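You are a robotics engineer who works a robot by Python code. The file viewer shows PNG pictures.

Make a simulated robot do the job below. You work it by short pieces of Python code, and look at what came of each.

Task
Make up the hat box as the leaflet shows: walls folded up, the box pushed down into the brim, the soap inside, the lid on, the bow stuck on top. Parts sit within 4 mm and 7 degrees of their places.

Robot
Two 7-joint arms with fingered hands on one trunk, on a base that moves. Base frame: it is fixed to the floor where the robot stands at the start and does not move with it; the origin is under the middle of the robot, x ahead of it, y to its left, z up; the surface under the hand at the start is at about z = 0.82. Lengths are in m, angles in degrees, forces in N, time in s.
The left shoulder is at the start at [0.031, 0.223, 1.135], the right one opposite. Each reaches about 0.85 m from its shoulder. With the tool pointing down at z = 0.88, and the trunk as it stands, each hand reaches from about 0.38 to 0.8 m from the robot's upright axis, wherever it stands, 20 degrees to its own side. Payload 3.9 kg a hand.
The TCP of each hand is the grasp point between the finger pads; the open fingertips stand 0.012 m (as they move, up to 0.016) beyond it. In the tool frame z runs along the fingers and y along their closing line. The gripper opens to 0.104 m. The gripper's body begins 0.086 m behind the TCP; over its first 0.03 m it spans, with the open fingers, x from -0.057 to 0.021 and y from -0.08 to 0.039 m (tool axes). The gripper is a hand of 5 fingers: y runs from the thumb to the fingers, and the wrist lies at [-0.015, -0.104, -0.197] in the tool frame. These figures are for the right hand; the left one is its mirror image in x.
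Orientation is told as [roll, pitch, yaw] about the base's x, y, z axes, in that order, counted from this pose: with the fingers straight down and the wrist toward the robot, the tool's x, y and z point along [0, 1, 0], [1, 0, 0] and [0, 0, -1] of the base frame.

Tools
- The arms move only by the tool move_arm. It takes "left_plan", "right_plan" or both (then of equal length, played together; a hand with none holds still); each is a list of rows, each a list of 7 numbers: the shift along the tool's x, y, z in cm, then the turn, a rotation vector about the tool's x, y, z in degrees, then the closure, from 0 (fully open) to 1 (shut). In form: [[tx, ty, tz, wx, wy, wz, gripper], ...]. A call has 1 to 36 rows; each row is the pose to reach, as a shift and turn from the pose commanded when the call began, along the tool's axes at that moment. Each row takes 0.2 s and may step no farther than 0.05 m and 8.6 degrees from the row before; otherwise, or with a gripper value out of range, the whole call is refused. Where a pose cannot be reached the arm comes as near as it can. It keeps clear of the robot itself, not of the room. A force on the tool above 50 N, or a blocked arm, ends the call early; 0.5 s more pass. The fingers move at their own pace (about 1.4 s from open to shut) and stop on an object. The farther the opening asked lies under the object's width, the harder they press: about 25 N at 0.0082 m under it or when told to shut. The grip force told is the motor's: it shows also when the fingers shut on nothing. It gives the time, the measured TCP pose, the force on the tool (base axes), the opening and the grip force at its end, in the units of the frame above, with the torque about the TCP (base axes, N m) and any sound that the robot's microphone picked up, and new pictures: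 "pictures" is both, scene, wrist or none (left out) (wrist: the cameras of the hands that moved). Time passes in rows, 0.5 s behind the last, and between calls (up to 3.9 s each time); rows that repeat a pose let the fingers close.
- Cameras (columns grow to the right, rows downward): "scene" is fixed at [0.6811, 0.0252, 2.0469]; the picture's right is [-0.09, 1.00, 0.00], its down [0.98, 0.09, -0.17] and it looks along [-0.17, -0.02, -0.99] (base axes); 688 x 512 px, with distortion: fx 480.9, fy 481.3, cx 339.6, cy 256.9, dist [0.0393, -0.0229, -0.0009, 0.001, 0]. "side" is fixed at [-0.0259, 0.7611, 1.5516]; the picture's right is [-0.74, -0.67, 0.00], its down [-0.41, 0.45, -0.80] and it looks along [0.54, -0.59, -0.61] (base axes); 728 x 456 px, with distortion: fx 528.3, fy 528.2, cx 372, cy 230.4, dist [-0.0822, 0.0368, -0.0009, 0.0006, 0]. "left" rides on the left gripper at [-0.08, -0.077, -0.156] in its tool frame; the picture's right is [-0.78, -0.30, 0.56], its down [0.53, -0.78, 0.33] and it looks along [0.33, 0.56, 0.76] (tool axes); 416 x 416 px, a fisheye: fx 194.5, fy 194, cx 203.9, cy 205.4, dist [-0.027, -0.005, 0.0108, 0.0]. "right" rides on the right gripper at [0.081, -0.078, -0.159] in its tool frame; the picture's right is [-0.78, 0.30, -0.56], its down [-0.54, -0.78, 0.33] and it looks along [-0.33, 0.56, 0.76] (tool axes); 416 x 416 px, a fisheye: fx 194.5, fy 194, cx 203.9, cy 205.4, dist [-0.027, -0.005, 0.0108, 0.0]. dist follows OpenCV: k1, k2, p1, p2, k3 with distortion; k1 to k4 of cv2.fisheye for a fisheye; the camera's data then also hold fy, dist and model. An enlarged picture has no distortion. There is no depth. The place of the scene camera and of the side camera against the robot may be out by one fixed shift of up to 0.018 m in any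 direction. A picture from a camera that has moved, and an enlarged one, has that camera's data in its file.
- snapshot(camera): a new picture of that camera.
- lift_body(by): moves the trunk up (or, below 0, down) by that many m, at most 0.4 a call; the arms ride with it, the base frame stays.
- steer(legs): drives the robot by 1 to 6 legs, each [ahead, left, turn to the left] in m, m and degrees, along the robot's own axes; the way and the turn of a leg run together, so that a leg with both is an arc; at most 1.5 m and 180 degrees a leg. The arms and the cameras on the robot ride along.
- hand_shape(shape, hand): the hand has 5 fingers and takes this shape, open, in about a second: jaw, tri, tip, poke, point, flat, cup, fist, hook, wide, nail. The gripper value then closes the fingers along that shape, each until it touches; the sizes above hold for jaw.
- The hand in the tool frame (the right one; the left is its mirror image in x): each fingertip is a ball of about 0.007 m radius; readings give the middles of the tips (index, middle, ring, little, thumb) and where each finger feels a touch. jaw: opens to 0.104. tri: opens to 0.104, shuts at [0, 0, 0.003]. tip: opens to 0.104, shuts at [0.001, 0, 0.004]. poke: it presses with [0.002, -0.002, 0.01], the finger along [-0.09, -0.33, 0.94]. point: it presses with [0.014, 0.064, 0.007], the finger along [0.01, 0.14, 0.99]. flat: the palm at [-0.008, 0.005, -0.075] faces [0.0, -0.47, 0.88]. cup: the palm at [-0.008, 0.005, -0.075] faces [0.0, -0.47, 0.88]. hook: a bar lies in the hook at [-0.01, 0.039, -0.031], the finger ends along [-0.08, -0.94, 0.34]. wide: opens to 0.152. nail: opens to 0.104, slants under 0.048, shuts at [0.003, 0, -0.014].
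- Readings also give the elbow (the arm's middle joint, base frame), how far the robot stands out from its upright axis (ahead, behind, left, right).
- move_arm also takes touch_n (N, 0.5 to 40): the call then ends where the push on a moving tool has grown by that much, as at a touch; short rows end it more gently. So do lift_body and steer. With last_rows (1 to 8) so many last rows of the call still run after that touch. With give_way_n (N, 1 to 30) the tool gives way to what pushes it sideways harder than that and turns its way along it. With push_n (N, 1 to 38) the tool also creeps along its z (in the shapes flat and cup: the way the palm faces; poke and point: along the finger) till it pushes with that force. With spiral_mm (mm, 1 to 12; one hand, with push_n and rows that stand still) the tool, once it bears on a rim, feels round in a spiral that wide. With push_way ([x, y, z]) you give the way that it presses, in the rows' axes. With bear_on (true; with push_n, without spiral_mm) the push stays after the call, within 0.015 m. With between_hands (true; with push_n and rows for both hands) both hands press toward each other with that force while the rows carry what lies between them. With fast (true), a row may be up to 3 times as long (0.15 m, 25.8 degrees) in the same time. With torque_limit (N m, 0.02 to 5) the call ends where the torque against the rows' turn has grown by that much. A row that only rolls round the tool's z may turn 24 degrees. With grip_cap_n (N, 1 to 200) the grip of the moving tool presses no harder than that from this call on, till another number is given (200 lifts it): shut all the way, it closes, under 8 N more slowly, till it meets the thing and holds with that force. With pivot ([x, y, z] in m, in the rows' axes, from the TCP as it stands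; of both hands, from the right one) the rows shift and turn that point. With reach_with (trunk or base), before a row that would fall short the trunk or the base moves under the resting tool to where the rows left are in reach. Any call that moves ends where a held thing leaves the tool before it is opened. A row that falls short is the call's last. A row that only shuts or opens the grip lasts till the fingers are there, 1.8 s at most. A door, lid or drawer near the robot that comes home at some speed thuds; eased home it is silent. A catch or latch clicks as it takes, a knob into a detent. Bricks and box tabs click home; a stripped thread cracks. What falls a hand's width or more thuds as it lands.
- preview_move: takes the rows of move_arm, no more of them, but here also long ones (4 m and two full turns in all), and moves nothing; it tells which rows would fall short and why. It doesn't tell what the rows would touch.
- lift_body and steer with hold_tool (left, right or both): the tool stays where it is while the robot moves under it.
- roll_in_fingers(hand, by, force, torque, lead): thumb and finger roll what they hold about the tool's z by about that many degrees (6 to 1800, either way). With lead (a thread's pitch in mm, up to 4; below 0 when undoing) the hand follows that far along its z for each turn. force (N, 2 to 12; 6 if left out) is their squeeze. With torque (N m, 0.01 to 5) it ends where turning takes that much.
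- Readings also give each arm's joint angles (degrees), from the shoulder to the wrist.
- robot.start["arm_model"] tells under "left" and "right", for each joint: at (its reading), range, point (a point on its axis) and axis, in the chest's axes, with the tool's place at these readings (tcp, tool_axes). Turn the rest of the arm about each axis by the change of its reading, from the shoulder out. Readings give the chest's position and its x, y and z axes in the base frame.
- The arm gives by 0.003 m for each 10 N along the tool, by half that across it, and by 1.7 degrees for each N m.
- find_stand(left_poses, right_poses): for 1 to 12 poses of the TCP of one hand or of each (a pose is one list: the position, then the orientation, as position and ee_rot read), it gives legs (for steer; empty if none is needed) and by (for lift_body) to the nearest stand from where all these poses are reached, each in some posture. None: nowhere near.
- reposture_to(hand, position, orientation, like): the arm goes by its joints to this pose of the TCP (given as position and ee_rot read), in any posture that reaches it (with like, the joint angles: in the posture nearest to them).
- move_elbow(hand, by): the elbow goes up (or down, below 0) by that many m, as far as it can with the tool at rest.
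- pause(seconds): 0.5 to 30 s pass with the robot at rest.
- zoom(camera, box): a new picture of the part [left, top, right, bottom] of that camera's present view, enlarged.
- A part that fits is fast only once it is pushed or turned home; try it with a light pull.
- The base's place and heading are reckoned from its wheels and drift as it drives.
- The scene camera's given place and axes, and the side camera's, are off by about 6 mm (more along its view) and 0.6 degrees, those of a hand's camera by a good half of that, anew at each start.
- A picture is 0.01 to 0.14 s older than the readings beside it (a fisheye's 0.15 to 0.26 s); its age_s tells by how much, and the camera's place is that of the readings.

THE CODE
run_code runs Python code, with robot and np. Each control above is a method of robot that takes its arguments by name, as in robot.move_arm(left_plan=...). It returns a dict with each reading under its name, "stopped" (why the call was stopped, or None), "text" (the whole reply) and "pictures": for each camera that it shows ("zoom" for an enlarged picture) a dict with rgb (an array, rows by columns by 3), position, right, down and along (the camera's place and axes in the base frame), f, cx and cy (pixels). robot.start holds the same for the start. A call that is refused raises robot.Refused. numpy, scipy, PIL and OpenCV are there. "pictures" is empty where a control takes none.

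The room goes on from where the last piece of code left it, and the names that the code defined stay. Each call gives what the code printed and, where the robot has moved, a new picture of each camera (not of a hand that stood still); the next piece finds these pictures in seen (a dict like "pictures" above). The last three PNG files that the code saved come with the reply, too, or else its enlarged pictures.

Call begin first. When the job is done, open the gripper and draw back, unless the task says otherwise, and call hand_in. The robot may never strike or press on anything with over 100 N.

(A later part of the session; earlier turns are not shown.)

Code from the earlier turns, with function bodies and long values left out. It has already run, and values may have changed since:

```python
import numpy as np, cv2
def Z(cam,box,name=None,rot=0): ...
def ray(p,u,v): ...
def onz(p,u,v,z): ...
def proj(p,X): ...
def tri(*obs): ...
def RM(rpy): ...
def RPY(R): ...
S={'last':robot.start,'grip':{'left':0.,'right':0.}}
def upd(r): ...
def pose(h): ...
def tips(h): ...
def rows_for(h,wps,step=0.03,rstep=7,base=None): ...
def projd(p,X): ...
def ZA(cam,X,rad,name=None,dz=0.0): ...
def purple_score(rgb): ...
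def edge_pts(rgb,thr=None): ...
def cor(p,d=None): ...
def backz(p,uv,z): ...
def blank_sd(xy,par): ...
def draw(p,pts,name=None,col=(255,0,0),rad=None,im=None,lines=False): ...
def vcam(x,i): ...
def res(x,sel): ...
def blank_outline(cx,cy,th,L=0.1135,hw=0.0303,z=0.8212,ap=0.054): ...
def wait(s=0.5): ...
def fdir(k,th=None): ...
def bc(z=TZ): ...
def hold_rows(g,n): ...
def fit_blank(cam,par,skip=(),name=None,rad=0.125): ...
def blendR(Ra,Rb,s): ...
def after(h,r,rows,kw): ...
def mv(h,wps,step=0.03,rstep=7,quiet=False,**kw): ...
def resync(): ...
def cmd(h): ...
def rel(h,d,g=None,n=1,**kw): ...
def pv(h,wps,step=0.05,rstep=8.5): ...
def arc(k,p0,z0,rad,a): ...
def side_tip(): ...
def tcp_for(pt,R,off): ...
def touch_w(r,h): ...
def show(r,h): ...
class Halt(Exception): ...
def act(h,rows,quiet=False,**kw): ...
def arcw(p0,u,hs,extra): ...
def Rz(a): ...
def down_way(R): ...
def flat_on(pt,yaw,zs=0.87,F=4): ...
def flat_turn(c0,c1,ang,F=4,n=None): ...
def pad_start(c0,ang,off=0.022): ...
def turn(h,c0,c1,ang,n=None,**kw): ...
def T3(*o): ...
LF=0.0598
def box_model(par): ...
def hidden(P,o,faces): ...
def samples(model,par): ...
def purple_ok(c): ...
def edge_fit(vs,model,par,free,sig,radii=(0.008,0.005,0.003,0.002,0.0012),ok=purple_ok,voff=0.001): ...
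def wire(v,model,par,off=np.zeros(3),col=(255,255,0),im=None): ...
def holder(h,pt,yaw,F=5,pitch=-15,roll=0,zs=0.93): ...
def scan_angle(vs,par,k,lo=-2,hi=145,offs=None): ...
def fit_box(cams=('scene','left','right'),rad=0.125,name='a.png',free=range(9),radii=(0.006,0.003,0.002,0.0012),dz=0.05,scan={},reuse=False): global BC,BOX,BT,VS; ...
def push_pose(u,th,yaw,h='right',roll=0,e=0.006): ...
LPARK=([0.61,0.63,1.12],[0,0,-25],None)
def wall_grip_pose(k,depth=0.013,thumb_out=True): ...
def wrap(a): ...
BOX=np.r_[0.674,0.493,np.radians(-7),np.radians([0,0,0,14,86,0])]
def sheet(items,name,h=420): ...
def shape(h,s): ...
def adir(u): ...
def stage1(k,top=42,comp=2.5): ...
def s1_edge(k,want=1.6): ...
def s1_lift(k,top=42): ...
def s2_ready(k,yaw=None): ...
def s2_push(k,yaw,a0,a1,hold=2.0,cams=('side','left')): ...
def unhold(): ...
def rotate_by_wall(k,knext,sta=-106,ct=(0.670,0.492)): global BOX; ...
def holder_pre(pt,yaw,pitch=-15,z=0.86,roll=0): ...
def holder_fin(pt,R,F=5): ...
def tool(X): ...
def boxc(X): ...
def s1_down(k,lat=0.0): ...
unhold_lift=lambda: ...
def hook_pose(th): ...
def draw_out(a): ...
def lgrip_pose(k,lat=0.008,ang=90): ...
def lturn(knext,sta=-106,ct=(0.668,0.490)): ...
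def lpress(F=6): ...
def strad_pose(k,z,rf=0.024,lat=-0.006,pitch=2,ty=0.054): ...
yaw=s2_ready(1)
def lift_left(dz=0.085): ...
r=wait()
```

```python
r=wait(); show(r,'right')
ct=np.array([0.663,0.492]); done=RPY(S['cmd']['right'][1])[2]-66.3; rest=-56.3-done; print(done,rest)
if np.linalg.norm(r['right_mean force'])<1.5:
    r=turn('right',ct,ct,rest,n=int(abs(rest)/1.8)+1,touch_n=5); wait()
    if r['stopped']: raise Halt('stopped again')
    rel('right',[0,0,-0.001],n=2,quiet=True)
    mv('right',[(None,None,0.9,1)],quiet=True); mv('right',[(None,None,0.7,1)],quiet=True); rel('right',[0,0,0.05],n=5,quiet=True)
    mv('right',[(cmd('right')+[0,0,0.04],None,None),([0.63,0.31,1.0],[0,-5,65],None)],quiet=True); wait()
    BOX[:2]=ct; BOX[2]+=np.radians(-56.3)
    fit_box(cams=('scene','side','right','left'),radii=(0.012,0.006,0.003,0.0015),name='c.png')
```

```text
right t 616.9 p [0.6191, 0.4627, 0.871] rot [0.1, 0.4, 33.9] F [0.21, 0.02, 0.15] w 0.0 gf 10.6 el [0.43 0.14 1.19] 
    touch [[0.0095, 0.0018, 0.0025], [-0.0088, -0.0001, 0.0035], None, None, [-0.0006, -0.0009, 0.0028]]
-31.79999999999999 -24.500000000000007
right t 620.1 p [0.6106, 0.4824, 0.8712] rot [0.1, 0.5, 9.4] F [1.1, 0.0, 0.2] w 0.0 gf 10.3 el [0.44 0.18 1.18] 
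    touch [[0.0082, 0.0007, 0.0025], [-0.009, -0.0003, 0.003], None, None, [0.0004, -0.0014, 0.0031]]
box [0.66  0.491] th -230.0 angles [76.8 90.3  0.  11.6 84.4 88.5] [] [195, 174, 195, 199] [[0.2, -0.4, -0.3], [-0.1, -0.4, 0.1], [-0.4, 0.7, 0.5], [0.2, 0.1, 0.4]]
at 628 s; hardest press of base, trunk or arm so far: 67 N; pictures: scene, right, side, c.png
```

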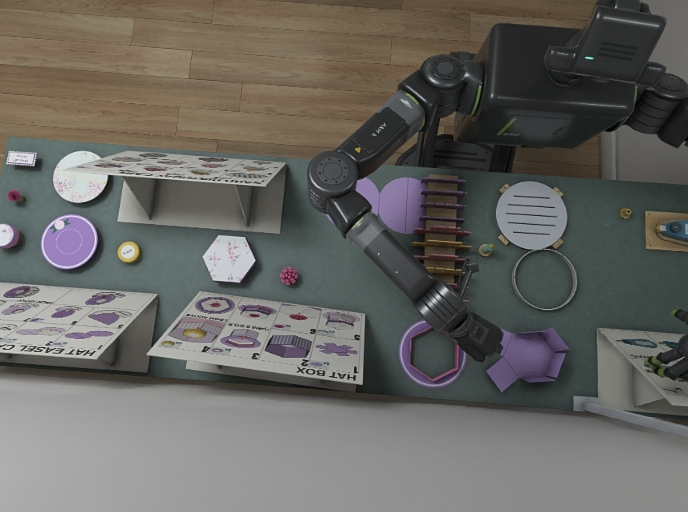

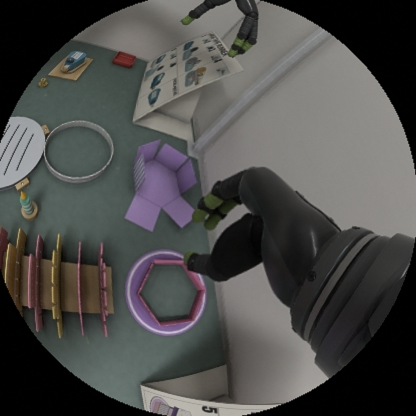

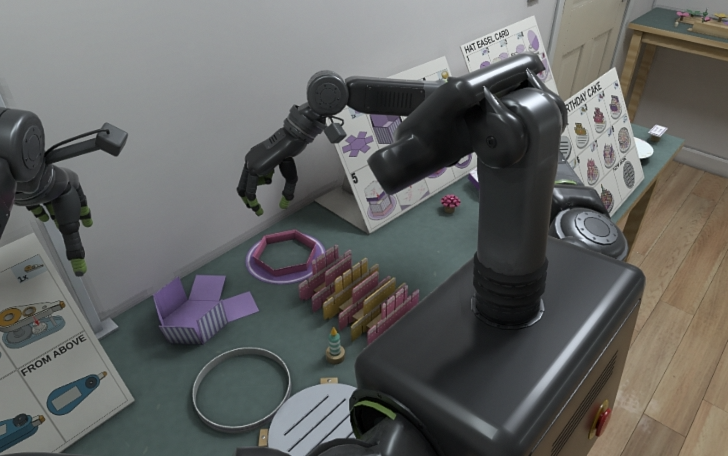

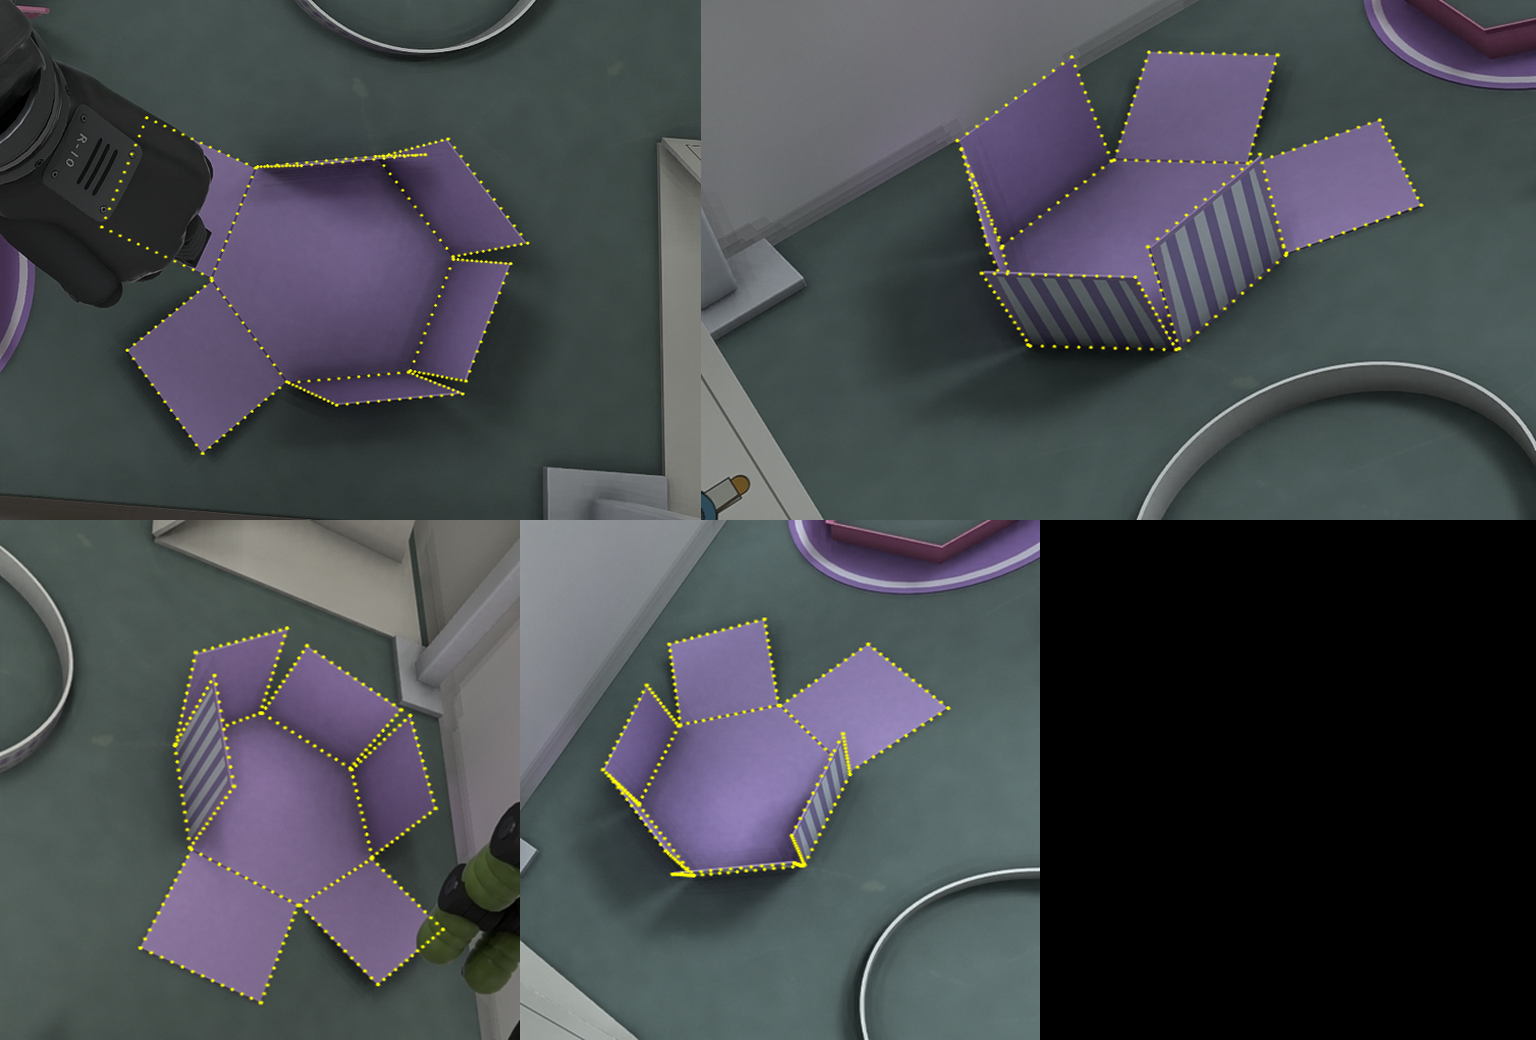

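```python
def strad(k,F=9,rf=0.022,lat=-0.006,pitch=2):
    if S['last']['left_shape']!='jaw': shape('left','jaw')
    p,R=strad_pose(k,0.90,rf,lat,pitch)
    if cmd('left')[2]>1.05: mv('left',[([0.60,0.58,1.03],[0,0,-35],0.1)],quiet=True)
    mv('left',[(p+[0,0,0.04],R,0.1),(p,R,None,4)],quiet=True); wait()
    p,R=strad_pose(k,0.835,rf,lat,pitch)
    for i in range(3):
        r=mv('left',[(p,R,None)],step=0.006,touch_n=2.5,quiet=True); st=r['stopped']; r=wait()
        if np.linalg.norm(r['left_mean force'])>1.0: raise Halt('left touched on way down')
        if not st: break
    p,R=strad_pose(k,0.817,rf,lat,pitch)
    for i in range(3):
        r=mv('left',[(p,R,None)],step=0.003,touch_n=2.5,quiet=True); r=wait()
        if r.get('left_touch'): break
    print(touch_w(r,'left'))
    if r['left_position'][2]>0.838: raise Halt('holder high')
    r=act('left',hold_rows(0.1,8),push_n=F,push_way=down_way(R),bear_on=True); r=wait(); show(r,'left')
strad(0)
fit_box(cams=('scene','right','side'),name='b.png')
s1_down(2,lat=-0.006)
s1_edge(2,want=2.0)
fit_box(cams=('scene','right','side'),free=[0,1,2])
```

```text
!! SHORT left [-0.0003 -0.001  -0.0061]

[None, array([0.6403, 0.5012, 0.8206]), None, None, None]
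left t 640.0 p [0.5989, 0.5374, 0.8341] rot [0.3, 0.8, -50.1] F [-0.24, 0.39, 7.46] w 0.0947 gf 0.2 el [0.36 0.86 1.07] 
    touch [None, [0.0082, 0.056, 0.0125], None, None, None]
left t 640.5 p [0.599, 0.5374, 0.8342] rot [0.3, 0.8, -50.1] F [-0.4, 0.73, 9.46] w 0.0947 gf 0.0 el [0.36 0.86 1.07] 
    touch [None, [0.0084, 0.0563, 0.0121], None, None, None]
box [0.6619 0.4896] th -229.3 angles [76.9 90.4 -0.1 11.5 84.2 88.3] [] [155, 160, 109] [[0.4, -0.2, -0.1], [-0.4, 0.5, 0.7], [0.1, -0.3, 0.1]]
down [None, None, None, None, array([0.6188, 0.3792, 0.8194])] [0.0, -0.0328, -0.0127]
radial 0.1187 push 0.37 Fz 3.29 [None, None, None, None, [-0.0026, -0.0285, -0.0044]]
radial 0.1144 push 1.11 Fz 2.94 [None, None, None, None, [-0.0035, -0.0279, -0.0055]]
radial 0.1135 push 1.16 Fz 3.45 [None, None, None, None, [-0.0026, -0.0285, -0.0042]]
radial 0.1129 push 0.82 Fz 3.51 [None, None, None, None, [-0.0034, -0.0278, -0.0043]]
radial 0.1128 push 1.69 Fz 4.35 [None, None, None, None, [-0.0022, -0.0295, -0.0055]]
radial 0.1127 push 3.98 Fz 4.24 [None, None, None, None, [-0.0011, -0.0281, -0.0057]]
box [0.6616 0.4902] th -229.2 angles [76.9 90.4 -0.1 11.5 84.2 88.3] [] [125, 81, 92] [[0.9, 0.0, 0.0], [-1.4, -0.0, -1.6], [0.4, 0.0, 0.4]]
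at 658 s; hardest press of base, trunk or arm so far: 67 N; pictures: scene, right, left, side, b.png, a.png
```

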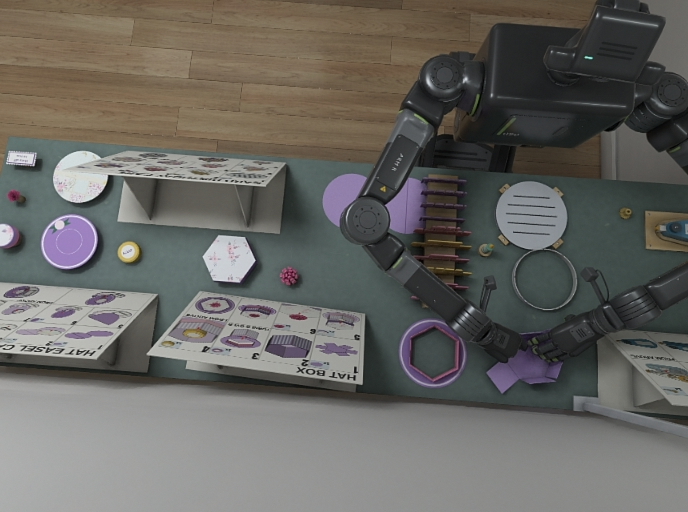

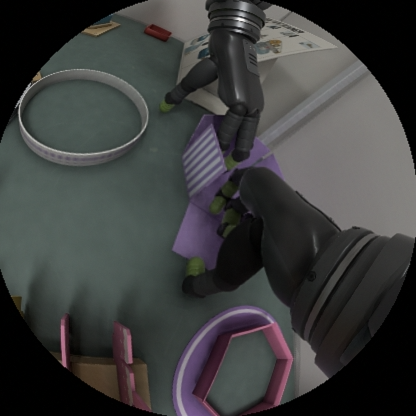

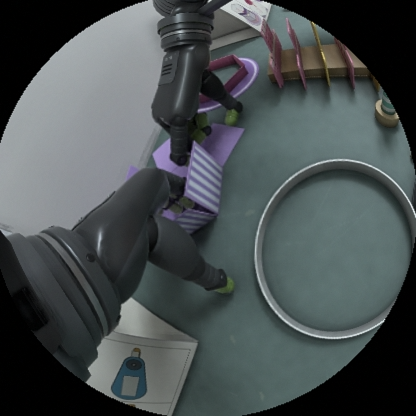

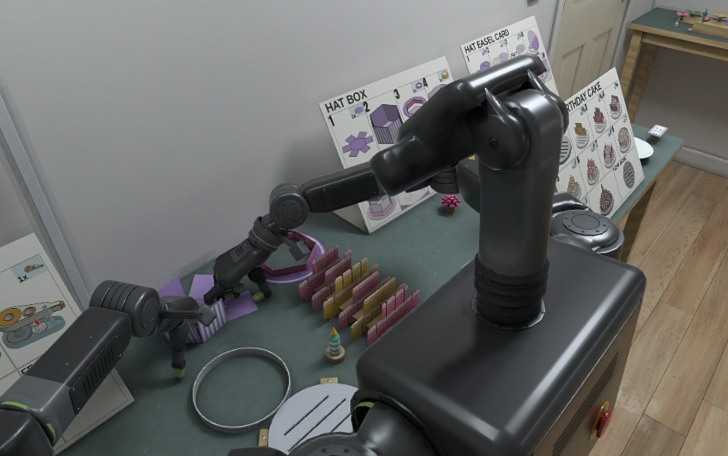

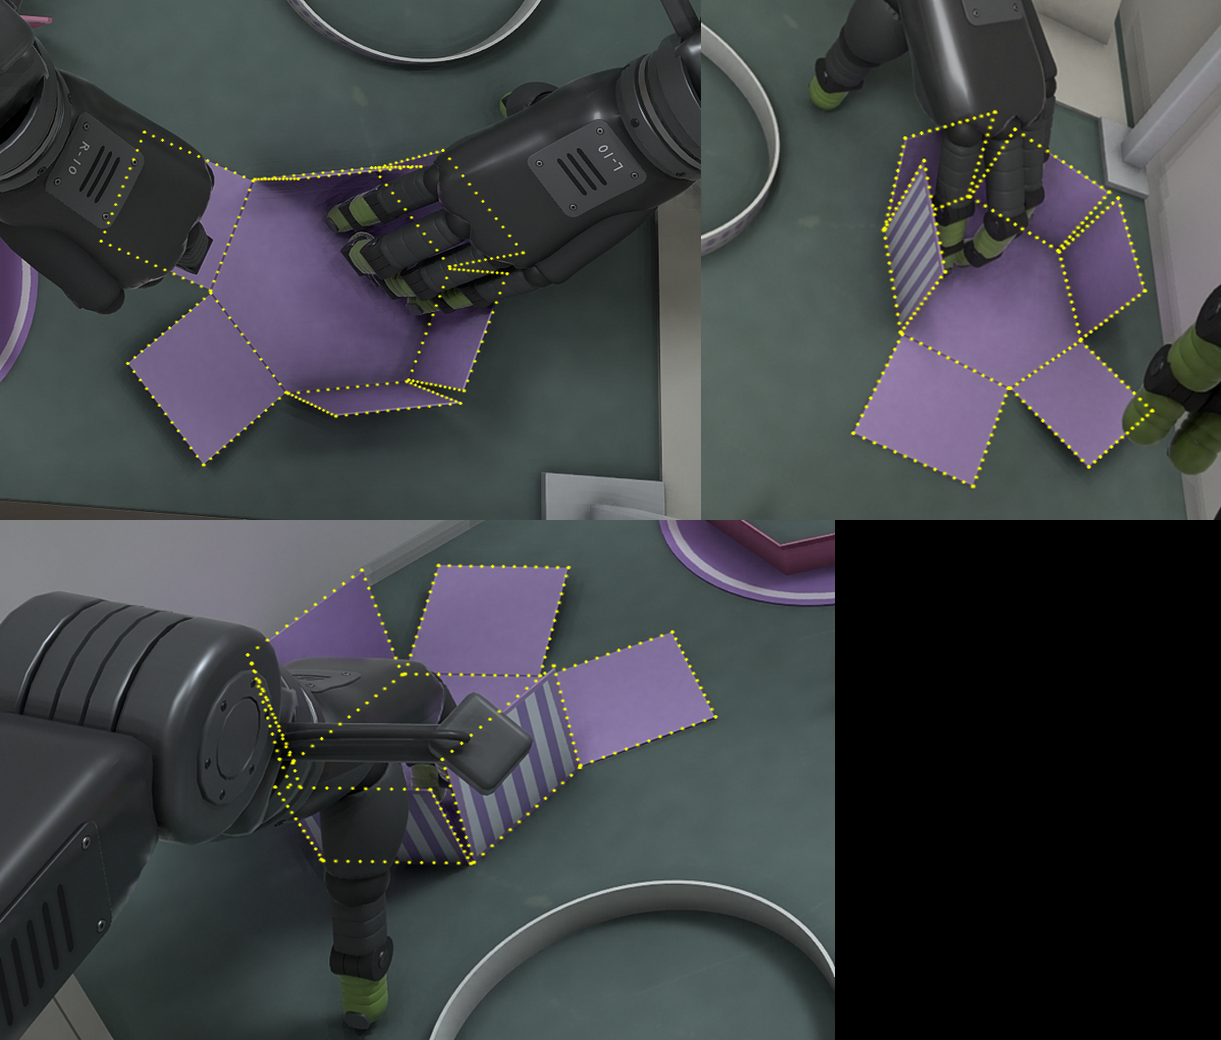

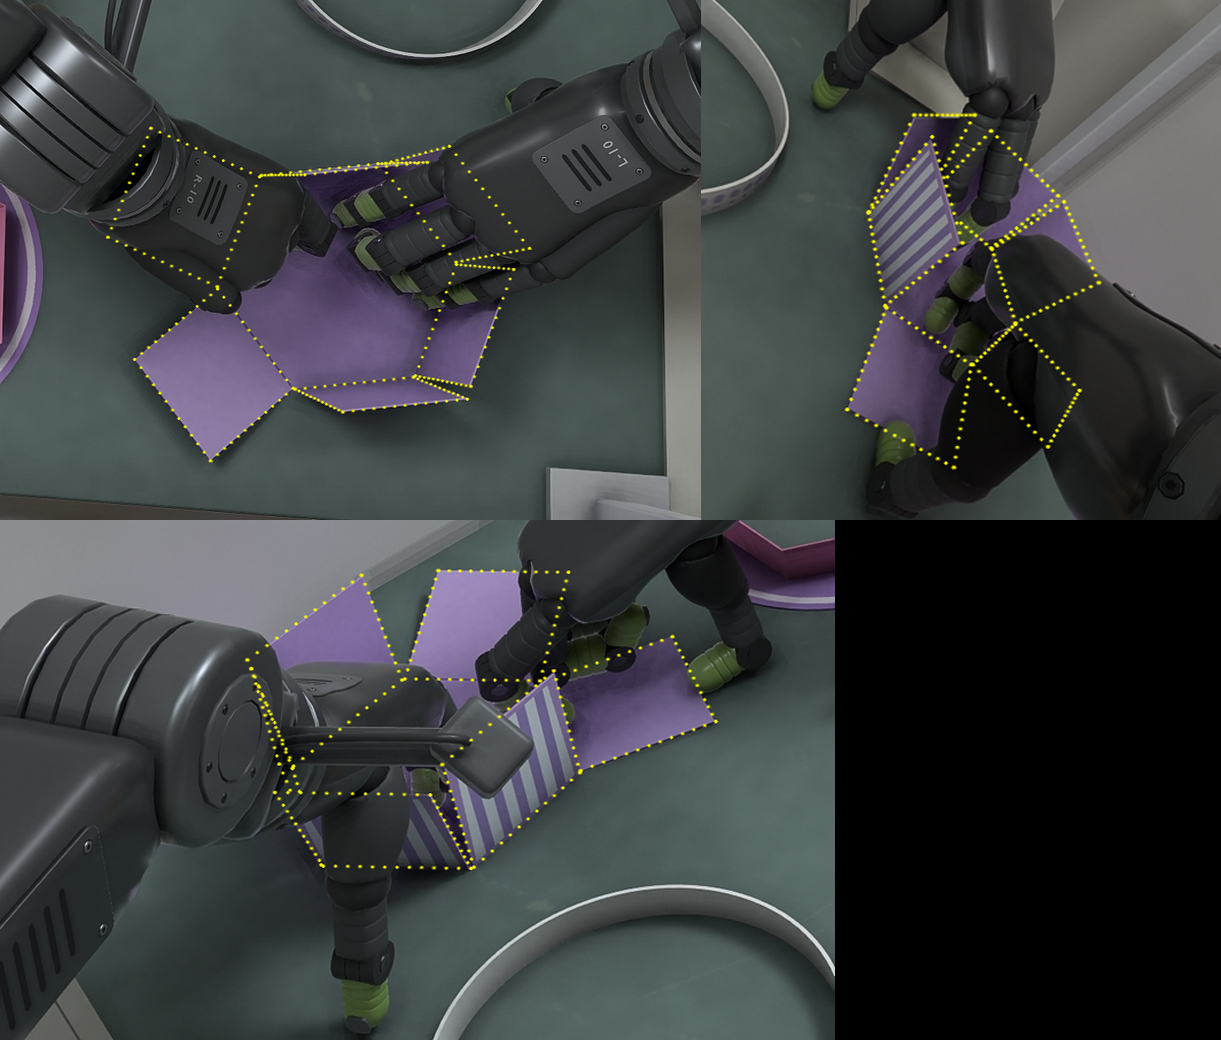

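```python
def s1_full(k,e1=0.0012):
    u=fdir(k); P0=cmd('right'); hs=np.arange(1,11)*0.001
    r=mv('right',arcw(P0,u,hs,np.linspace(0.0002,e1,10))); r=wait(); print('push',np.array(r['right_mean force'])@u)
    hs=LF*np.sin(np.radians(np.arange(12,44.1,2.5)))
    r=mv('right',arcw(P0+[0,0,0.0015],u,hs,np.linspace(e1,e1-0.0005,len(hs)))); r=wait(1.5); show(r,'right')
    r=mv('right',[(cmd('right')+u*0.012+[0,0,0.012],None,None,4),(cmd('right')+u*0.03+[0,0,0.06],None,None,2)],quiet=True); wait()
    BOX[3+k]=np.radians(18)
    fit_box(cams=('scene','right','side'),free=[0,1,2,3+k],scan={k:(-2,40)},name='b.png')
s1_full(2)
if BOX[5]>np.radians(15):
    yaw=s2_ready(2); u=fdir(2)
    r=mv('right',[(*push_pose(u,th,yaw),None) for th in np.arange(np.degrees(BOX[5])+2,86.1,3)]+[(*push_pose(u,87,yaw),None)]); r=wait(); show(r,'right'); show(r,'left')
    BOX[5]=np.radians(84)
    fit_box(cams=('scene','left','side'),free=[0,1,2,4,5],scan={2:(70,110)},name='c.png',rad=0.09)
```

```text
right t 660.4 p [0.6286, 0.4145, 0.8266] rot [0.1, -6.0, 70.8] F [-0.8, -3.7, 0.3] w 0.0495 gf 0.0 el [0.42 0.05 1.07] 
    touch [None, None, None, None, [0.003, -0.0286, -0.006]]
push 2.995077791753201
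right t 663.9 p [0.6335, 0.4287, 0.8587] rot [0.1, -6.1, 70.6] F [-0.1, -1.6, 1.1] w 0.0495 gf 0.1 el [0.42 0.06 1.08] 
    touch [None, None, None, None, [0.0022, -0.0282, -0.0069]]
right t 665.4 p [0.6336, 0.4284, 0.8584] rot [0.1, -6.1, 70.6] F [-0.29, -1.11, 0.93] w 0.0495 gf 0.2 el [0.42 0.06 1.08] 
    touch [None, None, None, None, [0.0017, -0.0275, -0.0074]]
box [0.6621 0.4898] th -229.5 angles [76.9 90.4 22.  11.5 84.2 88.3] [] [128, 122, 110] [[0.8, -0.0, 0.0], [-1.1, 0.0, -0.5], [0.3, 0.0, 0.2]]
elbow [0.3954, 0.0031, 1.0988]
right t 674.0 p [0.6224, 0.367, 0.8372] rot [-0.3, -17.0, 82.4] F [-0.9, 0.4, 0.1] w 0.0 gf 0.0 el [0.39 0.01 1.06] 
right t 679.0 p [0.6422, 0.4265, 0.8677] rot [0.3, -28.2, 82.3] F [0.0, -0.5, -1.3] w 0.0 gf 0.0 el [0.41 0.04 1.03] 
right t 679.5 p [0.6418, 0.4268, 0.8676] rot [0.3, -28.2, 82.3] F [0.1, -0.3, -0.15] w 0.0 gf 0.1 el [0.41 0.04 1.03] 
left t 679.5 p [0.5996, 0.537, 0.8338] rot [0.5, 0.7, -50.1] F [-0.41, 0.12, 9.88] w 0.0946 gf 0.0 el [0.36 0.86 1.07] 
    touch [None, [0.0082, 0.0565, 0.0114], None, None, None]
box [0.6623 0.4902] th -229.4 angles [76.9 90.  83.9 11.5 84.2 88.3] [] [126, 93, 103] [[0.2, -0.1, -0.0], [-0.1, 0.3, -0.8], [-0.1, -0.2, 0.0]]
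at 679 s; hardest press of base, trunk or arm so far: 67 N; pictures: scene, right, side, b.png, c.png
```

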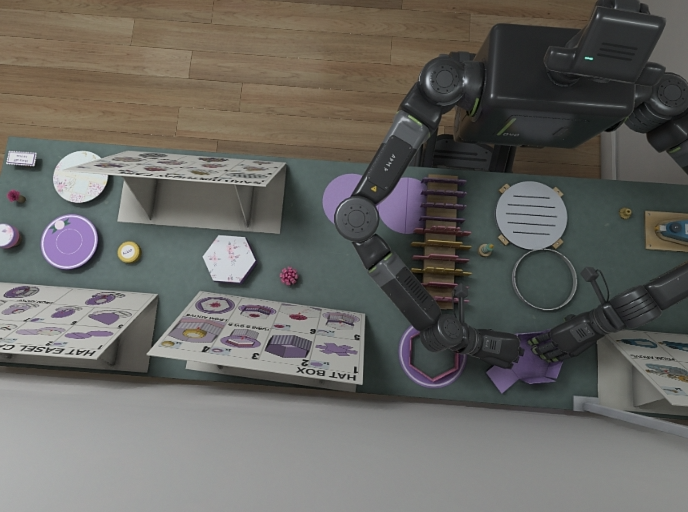

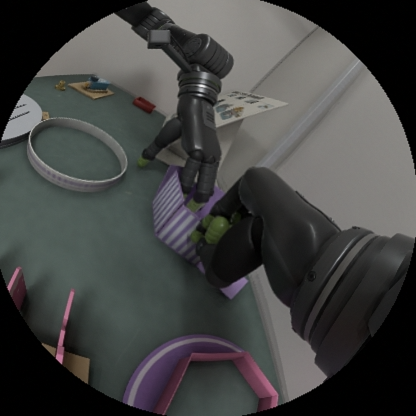

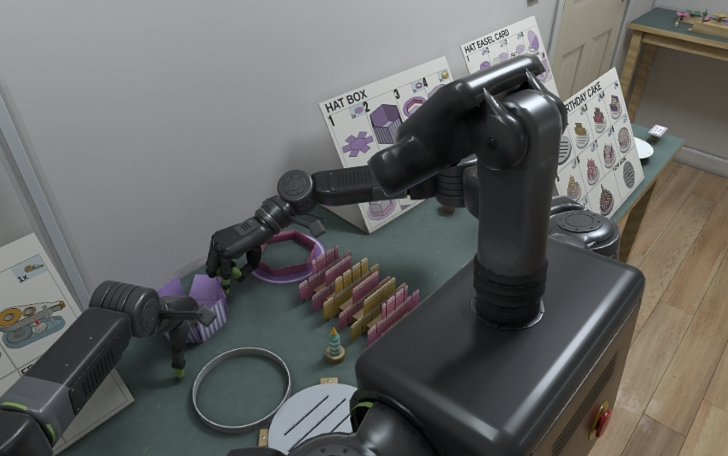

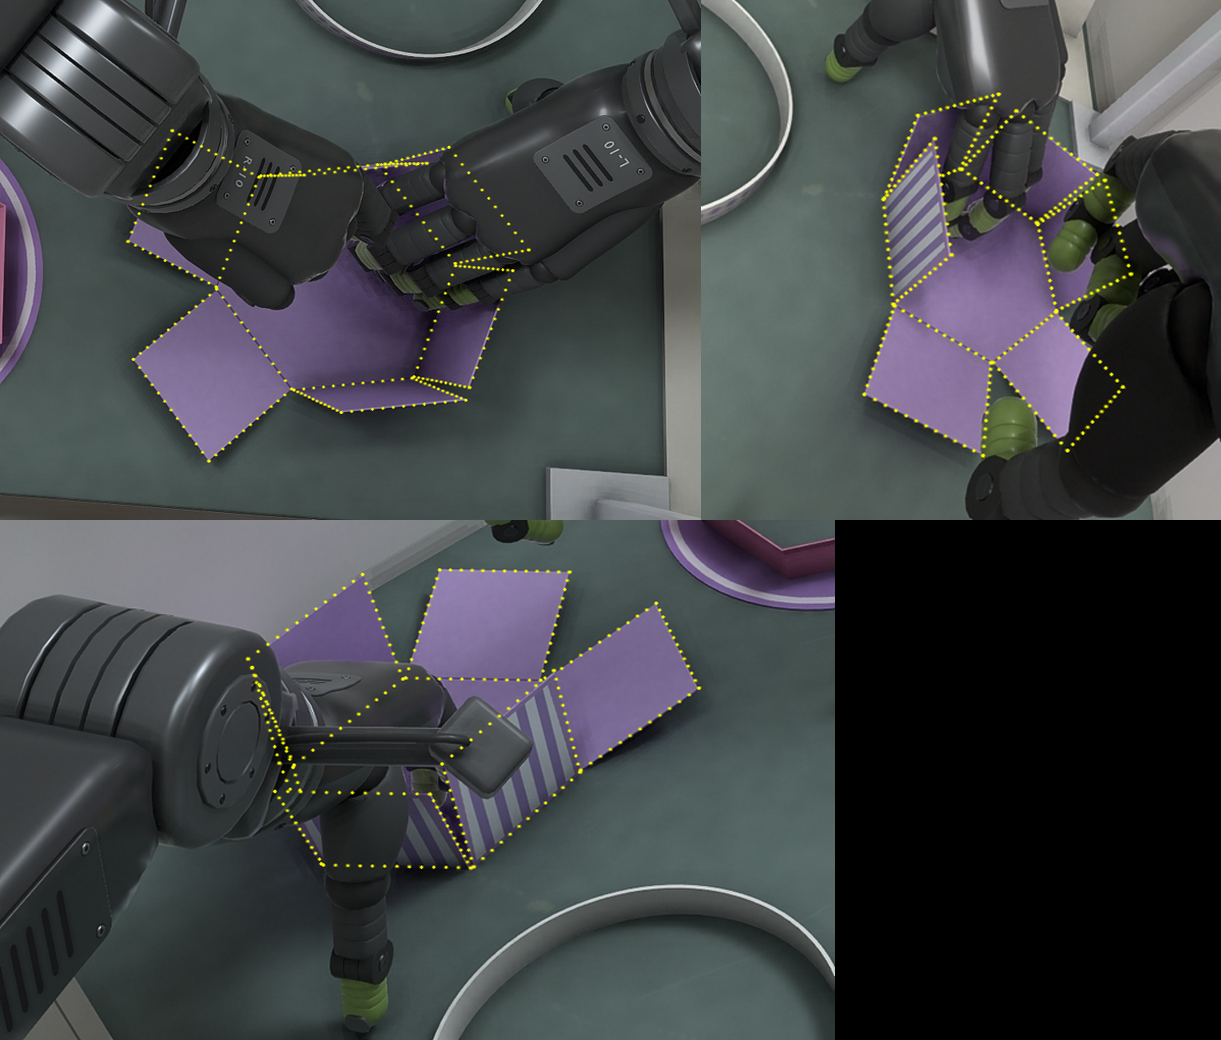

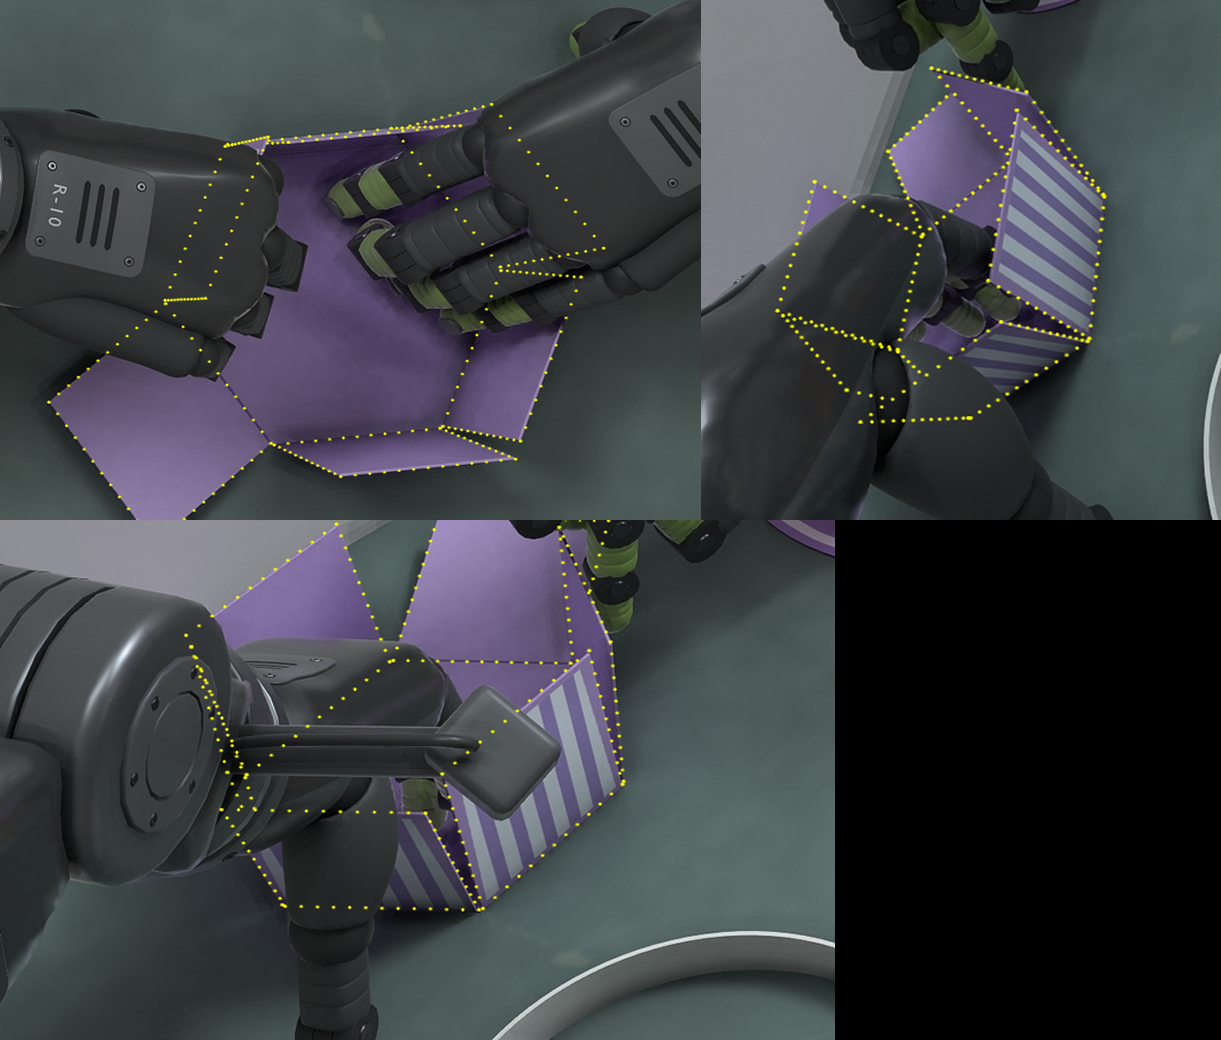

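```python
r=mv('right',[(*push_pose(u,th,yaw),None) for th in np.arange(88,101.1,1.5)],touch_n=3); r=wait(); show(r,'right')
BOX[5]=np.radians(98)
fit_box(cams=('scene','left','side'),free=[0,1,2,4,5],scan={2:(85,115),1:(80,105)},name='c.png',rad=0.08)
```

```text
right t 681.6 p [0.6461, 0.4344, 0.8676] rot [0.3, -29.7, 82.4] F [0.6, -0.7, 0.1] w 0.0 gf 0.0 el [0.41 0.04 1.02] 
right t 682.1 p [0.6456, 0.4347, 0.8678] rot [0.3, -29.7, 82.4] F [-0.19, 0.08, 0.12] w 0.0 gf 0.1 el [0.41 0.04 1.02] 
box [0.663  0.4899] th -229.3 angles [76.9 89.3 97.1 11.5 84.2 88.3] [] [131, 88, 96] [[-0.1, -0.0, 0.0], [0.2, 0.2, -0.5], [-0.1, -0.1, -0.1]]
at 682 s; hardest press of base, trunk or arm so far: 67 N; pictures: scene, right, side, c.png
```

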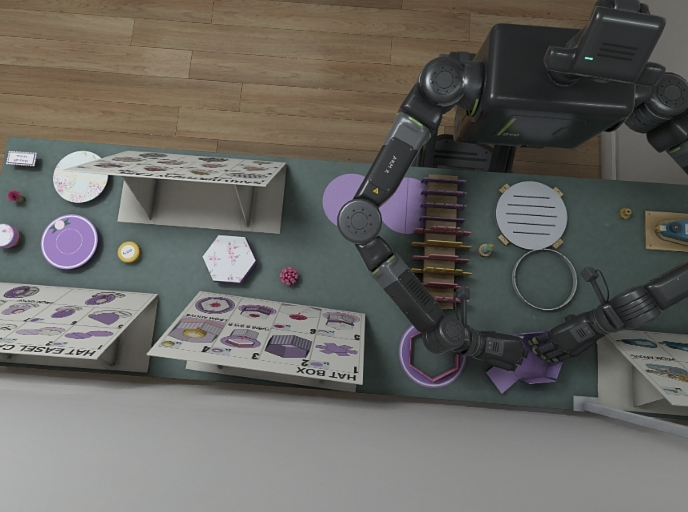

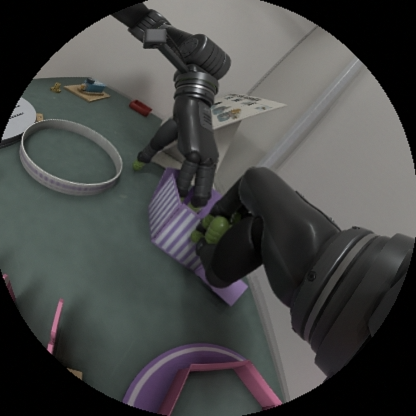

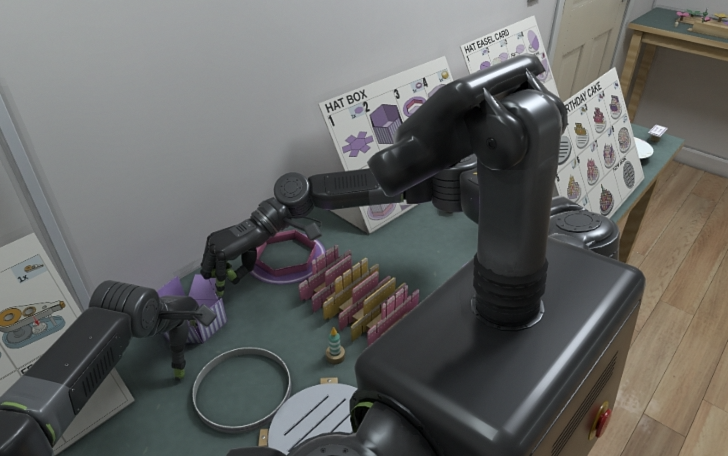

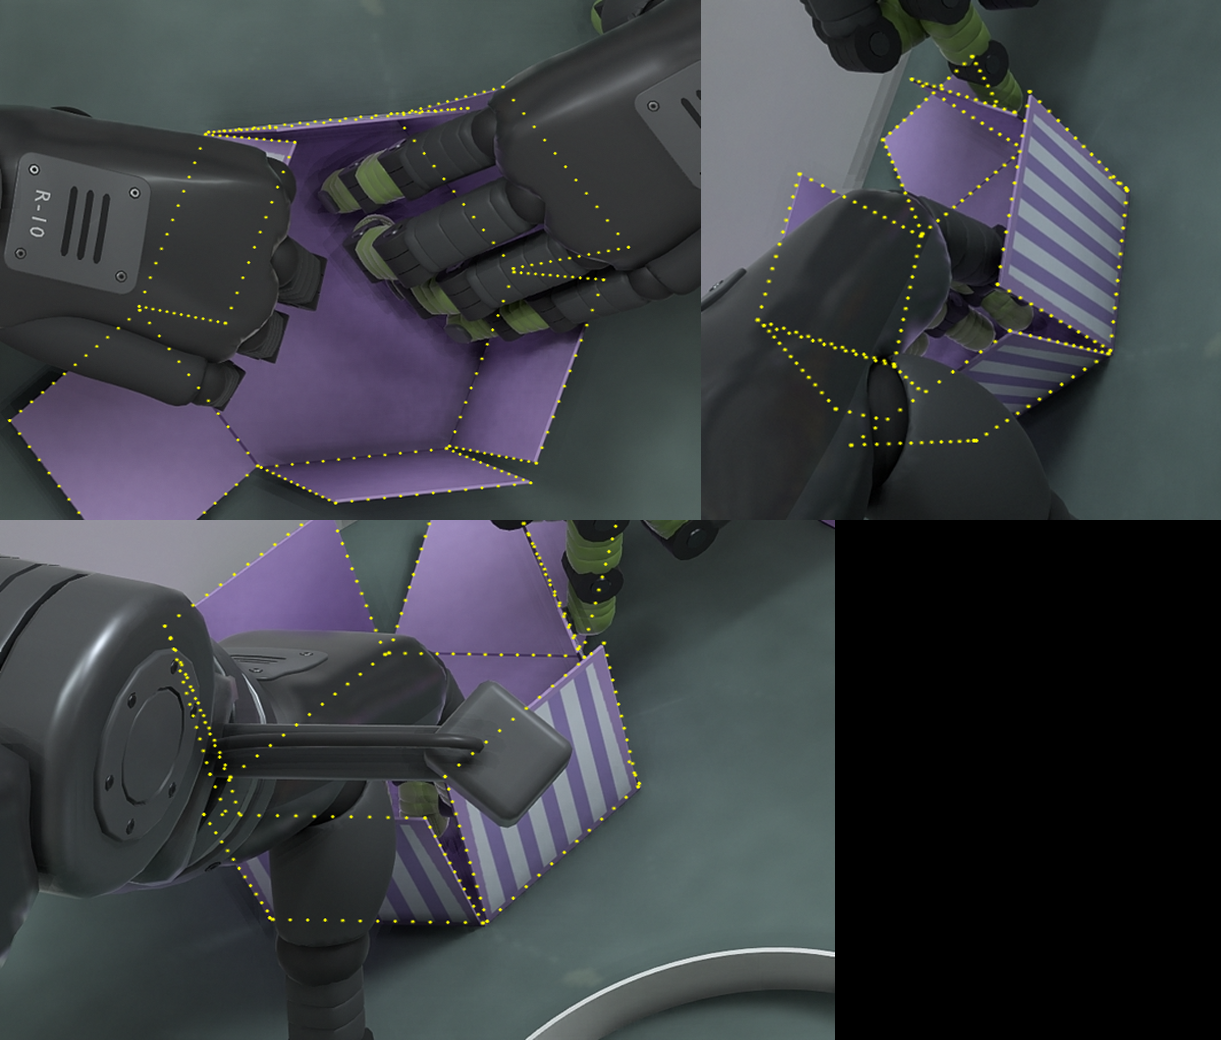

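```python
s2_push(2,yaw,102,121.5,cams=('side','left','scene'))
```

```text
right t 684.0 p [0.6518, 0.4506, 0.8624] rot [-0.1, -29.9, 82.8] F [-0.4, 0.1, 0.5] w 0.0 gf 0.1 el [0.41 0.06 1.02] 
box [0.6626 0.4901] th -229.2 angles [ 76.9  89.3 120.9  11.5  84.2  88.3] [] [87, 83, 135] [[0.0, -0.2, 0.0], [-0.0, 0.2, -0.7], [-0.0, -0.0, 0.1]]
box [0.6627 0.49  ] th -229.2 angles [76.9 89.3 86.2 11.5 84.2 88.3] [] [107, 93, 153] [[0.0, -0.1, -0.1], [0.0, 0.2, -0.9], [-0.1, -0.0, 0.1]]
at 690 s; hardest press of base, trunk or arm so far: 67 N; pictures: scene, right, side, a.png, b.png
```

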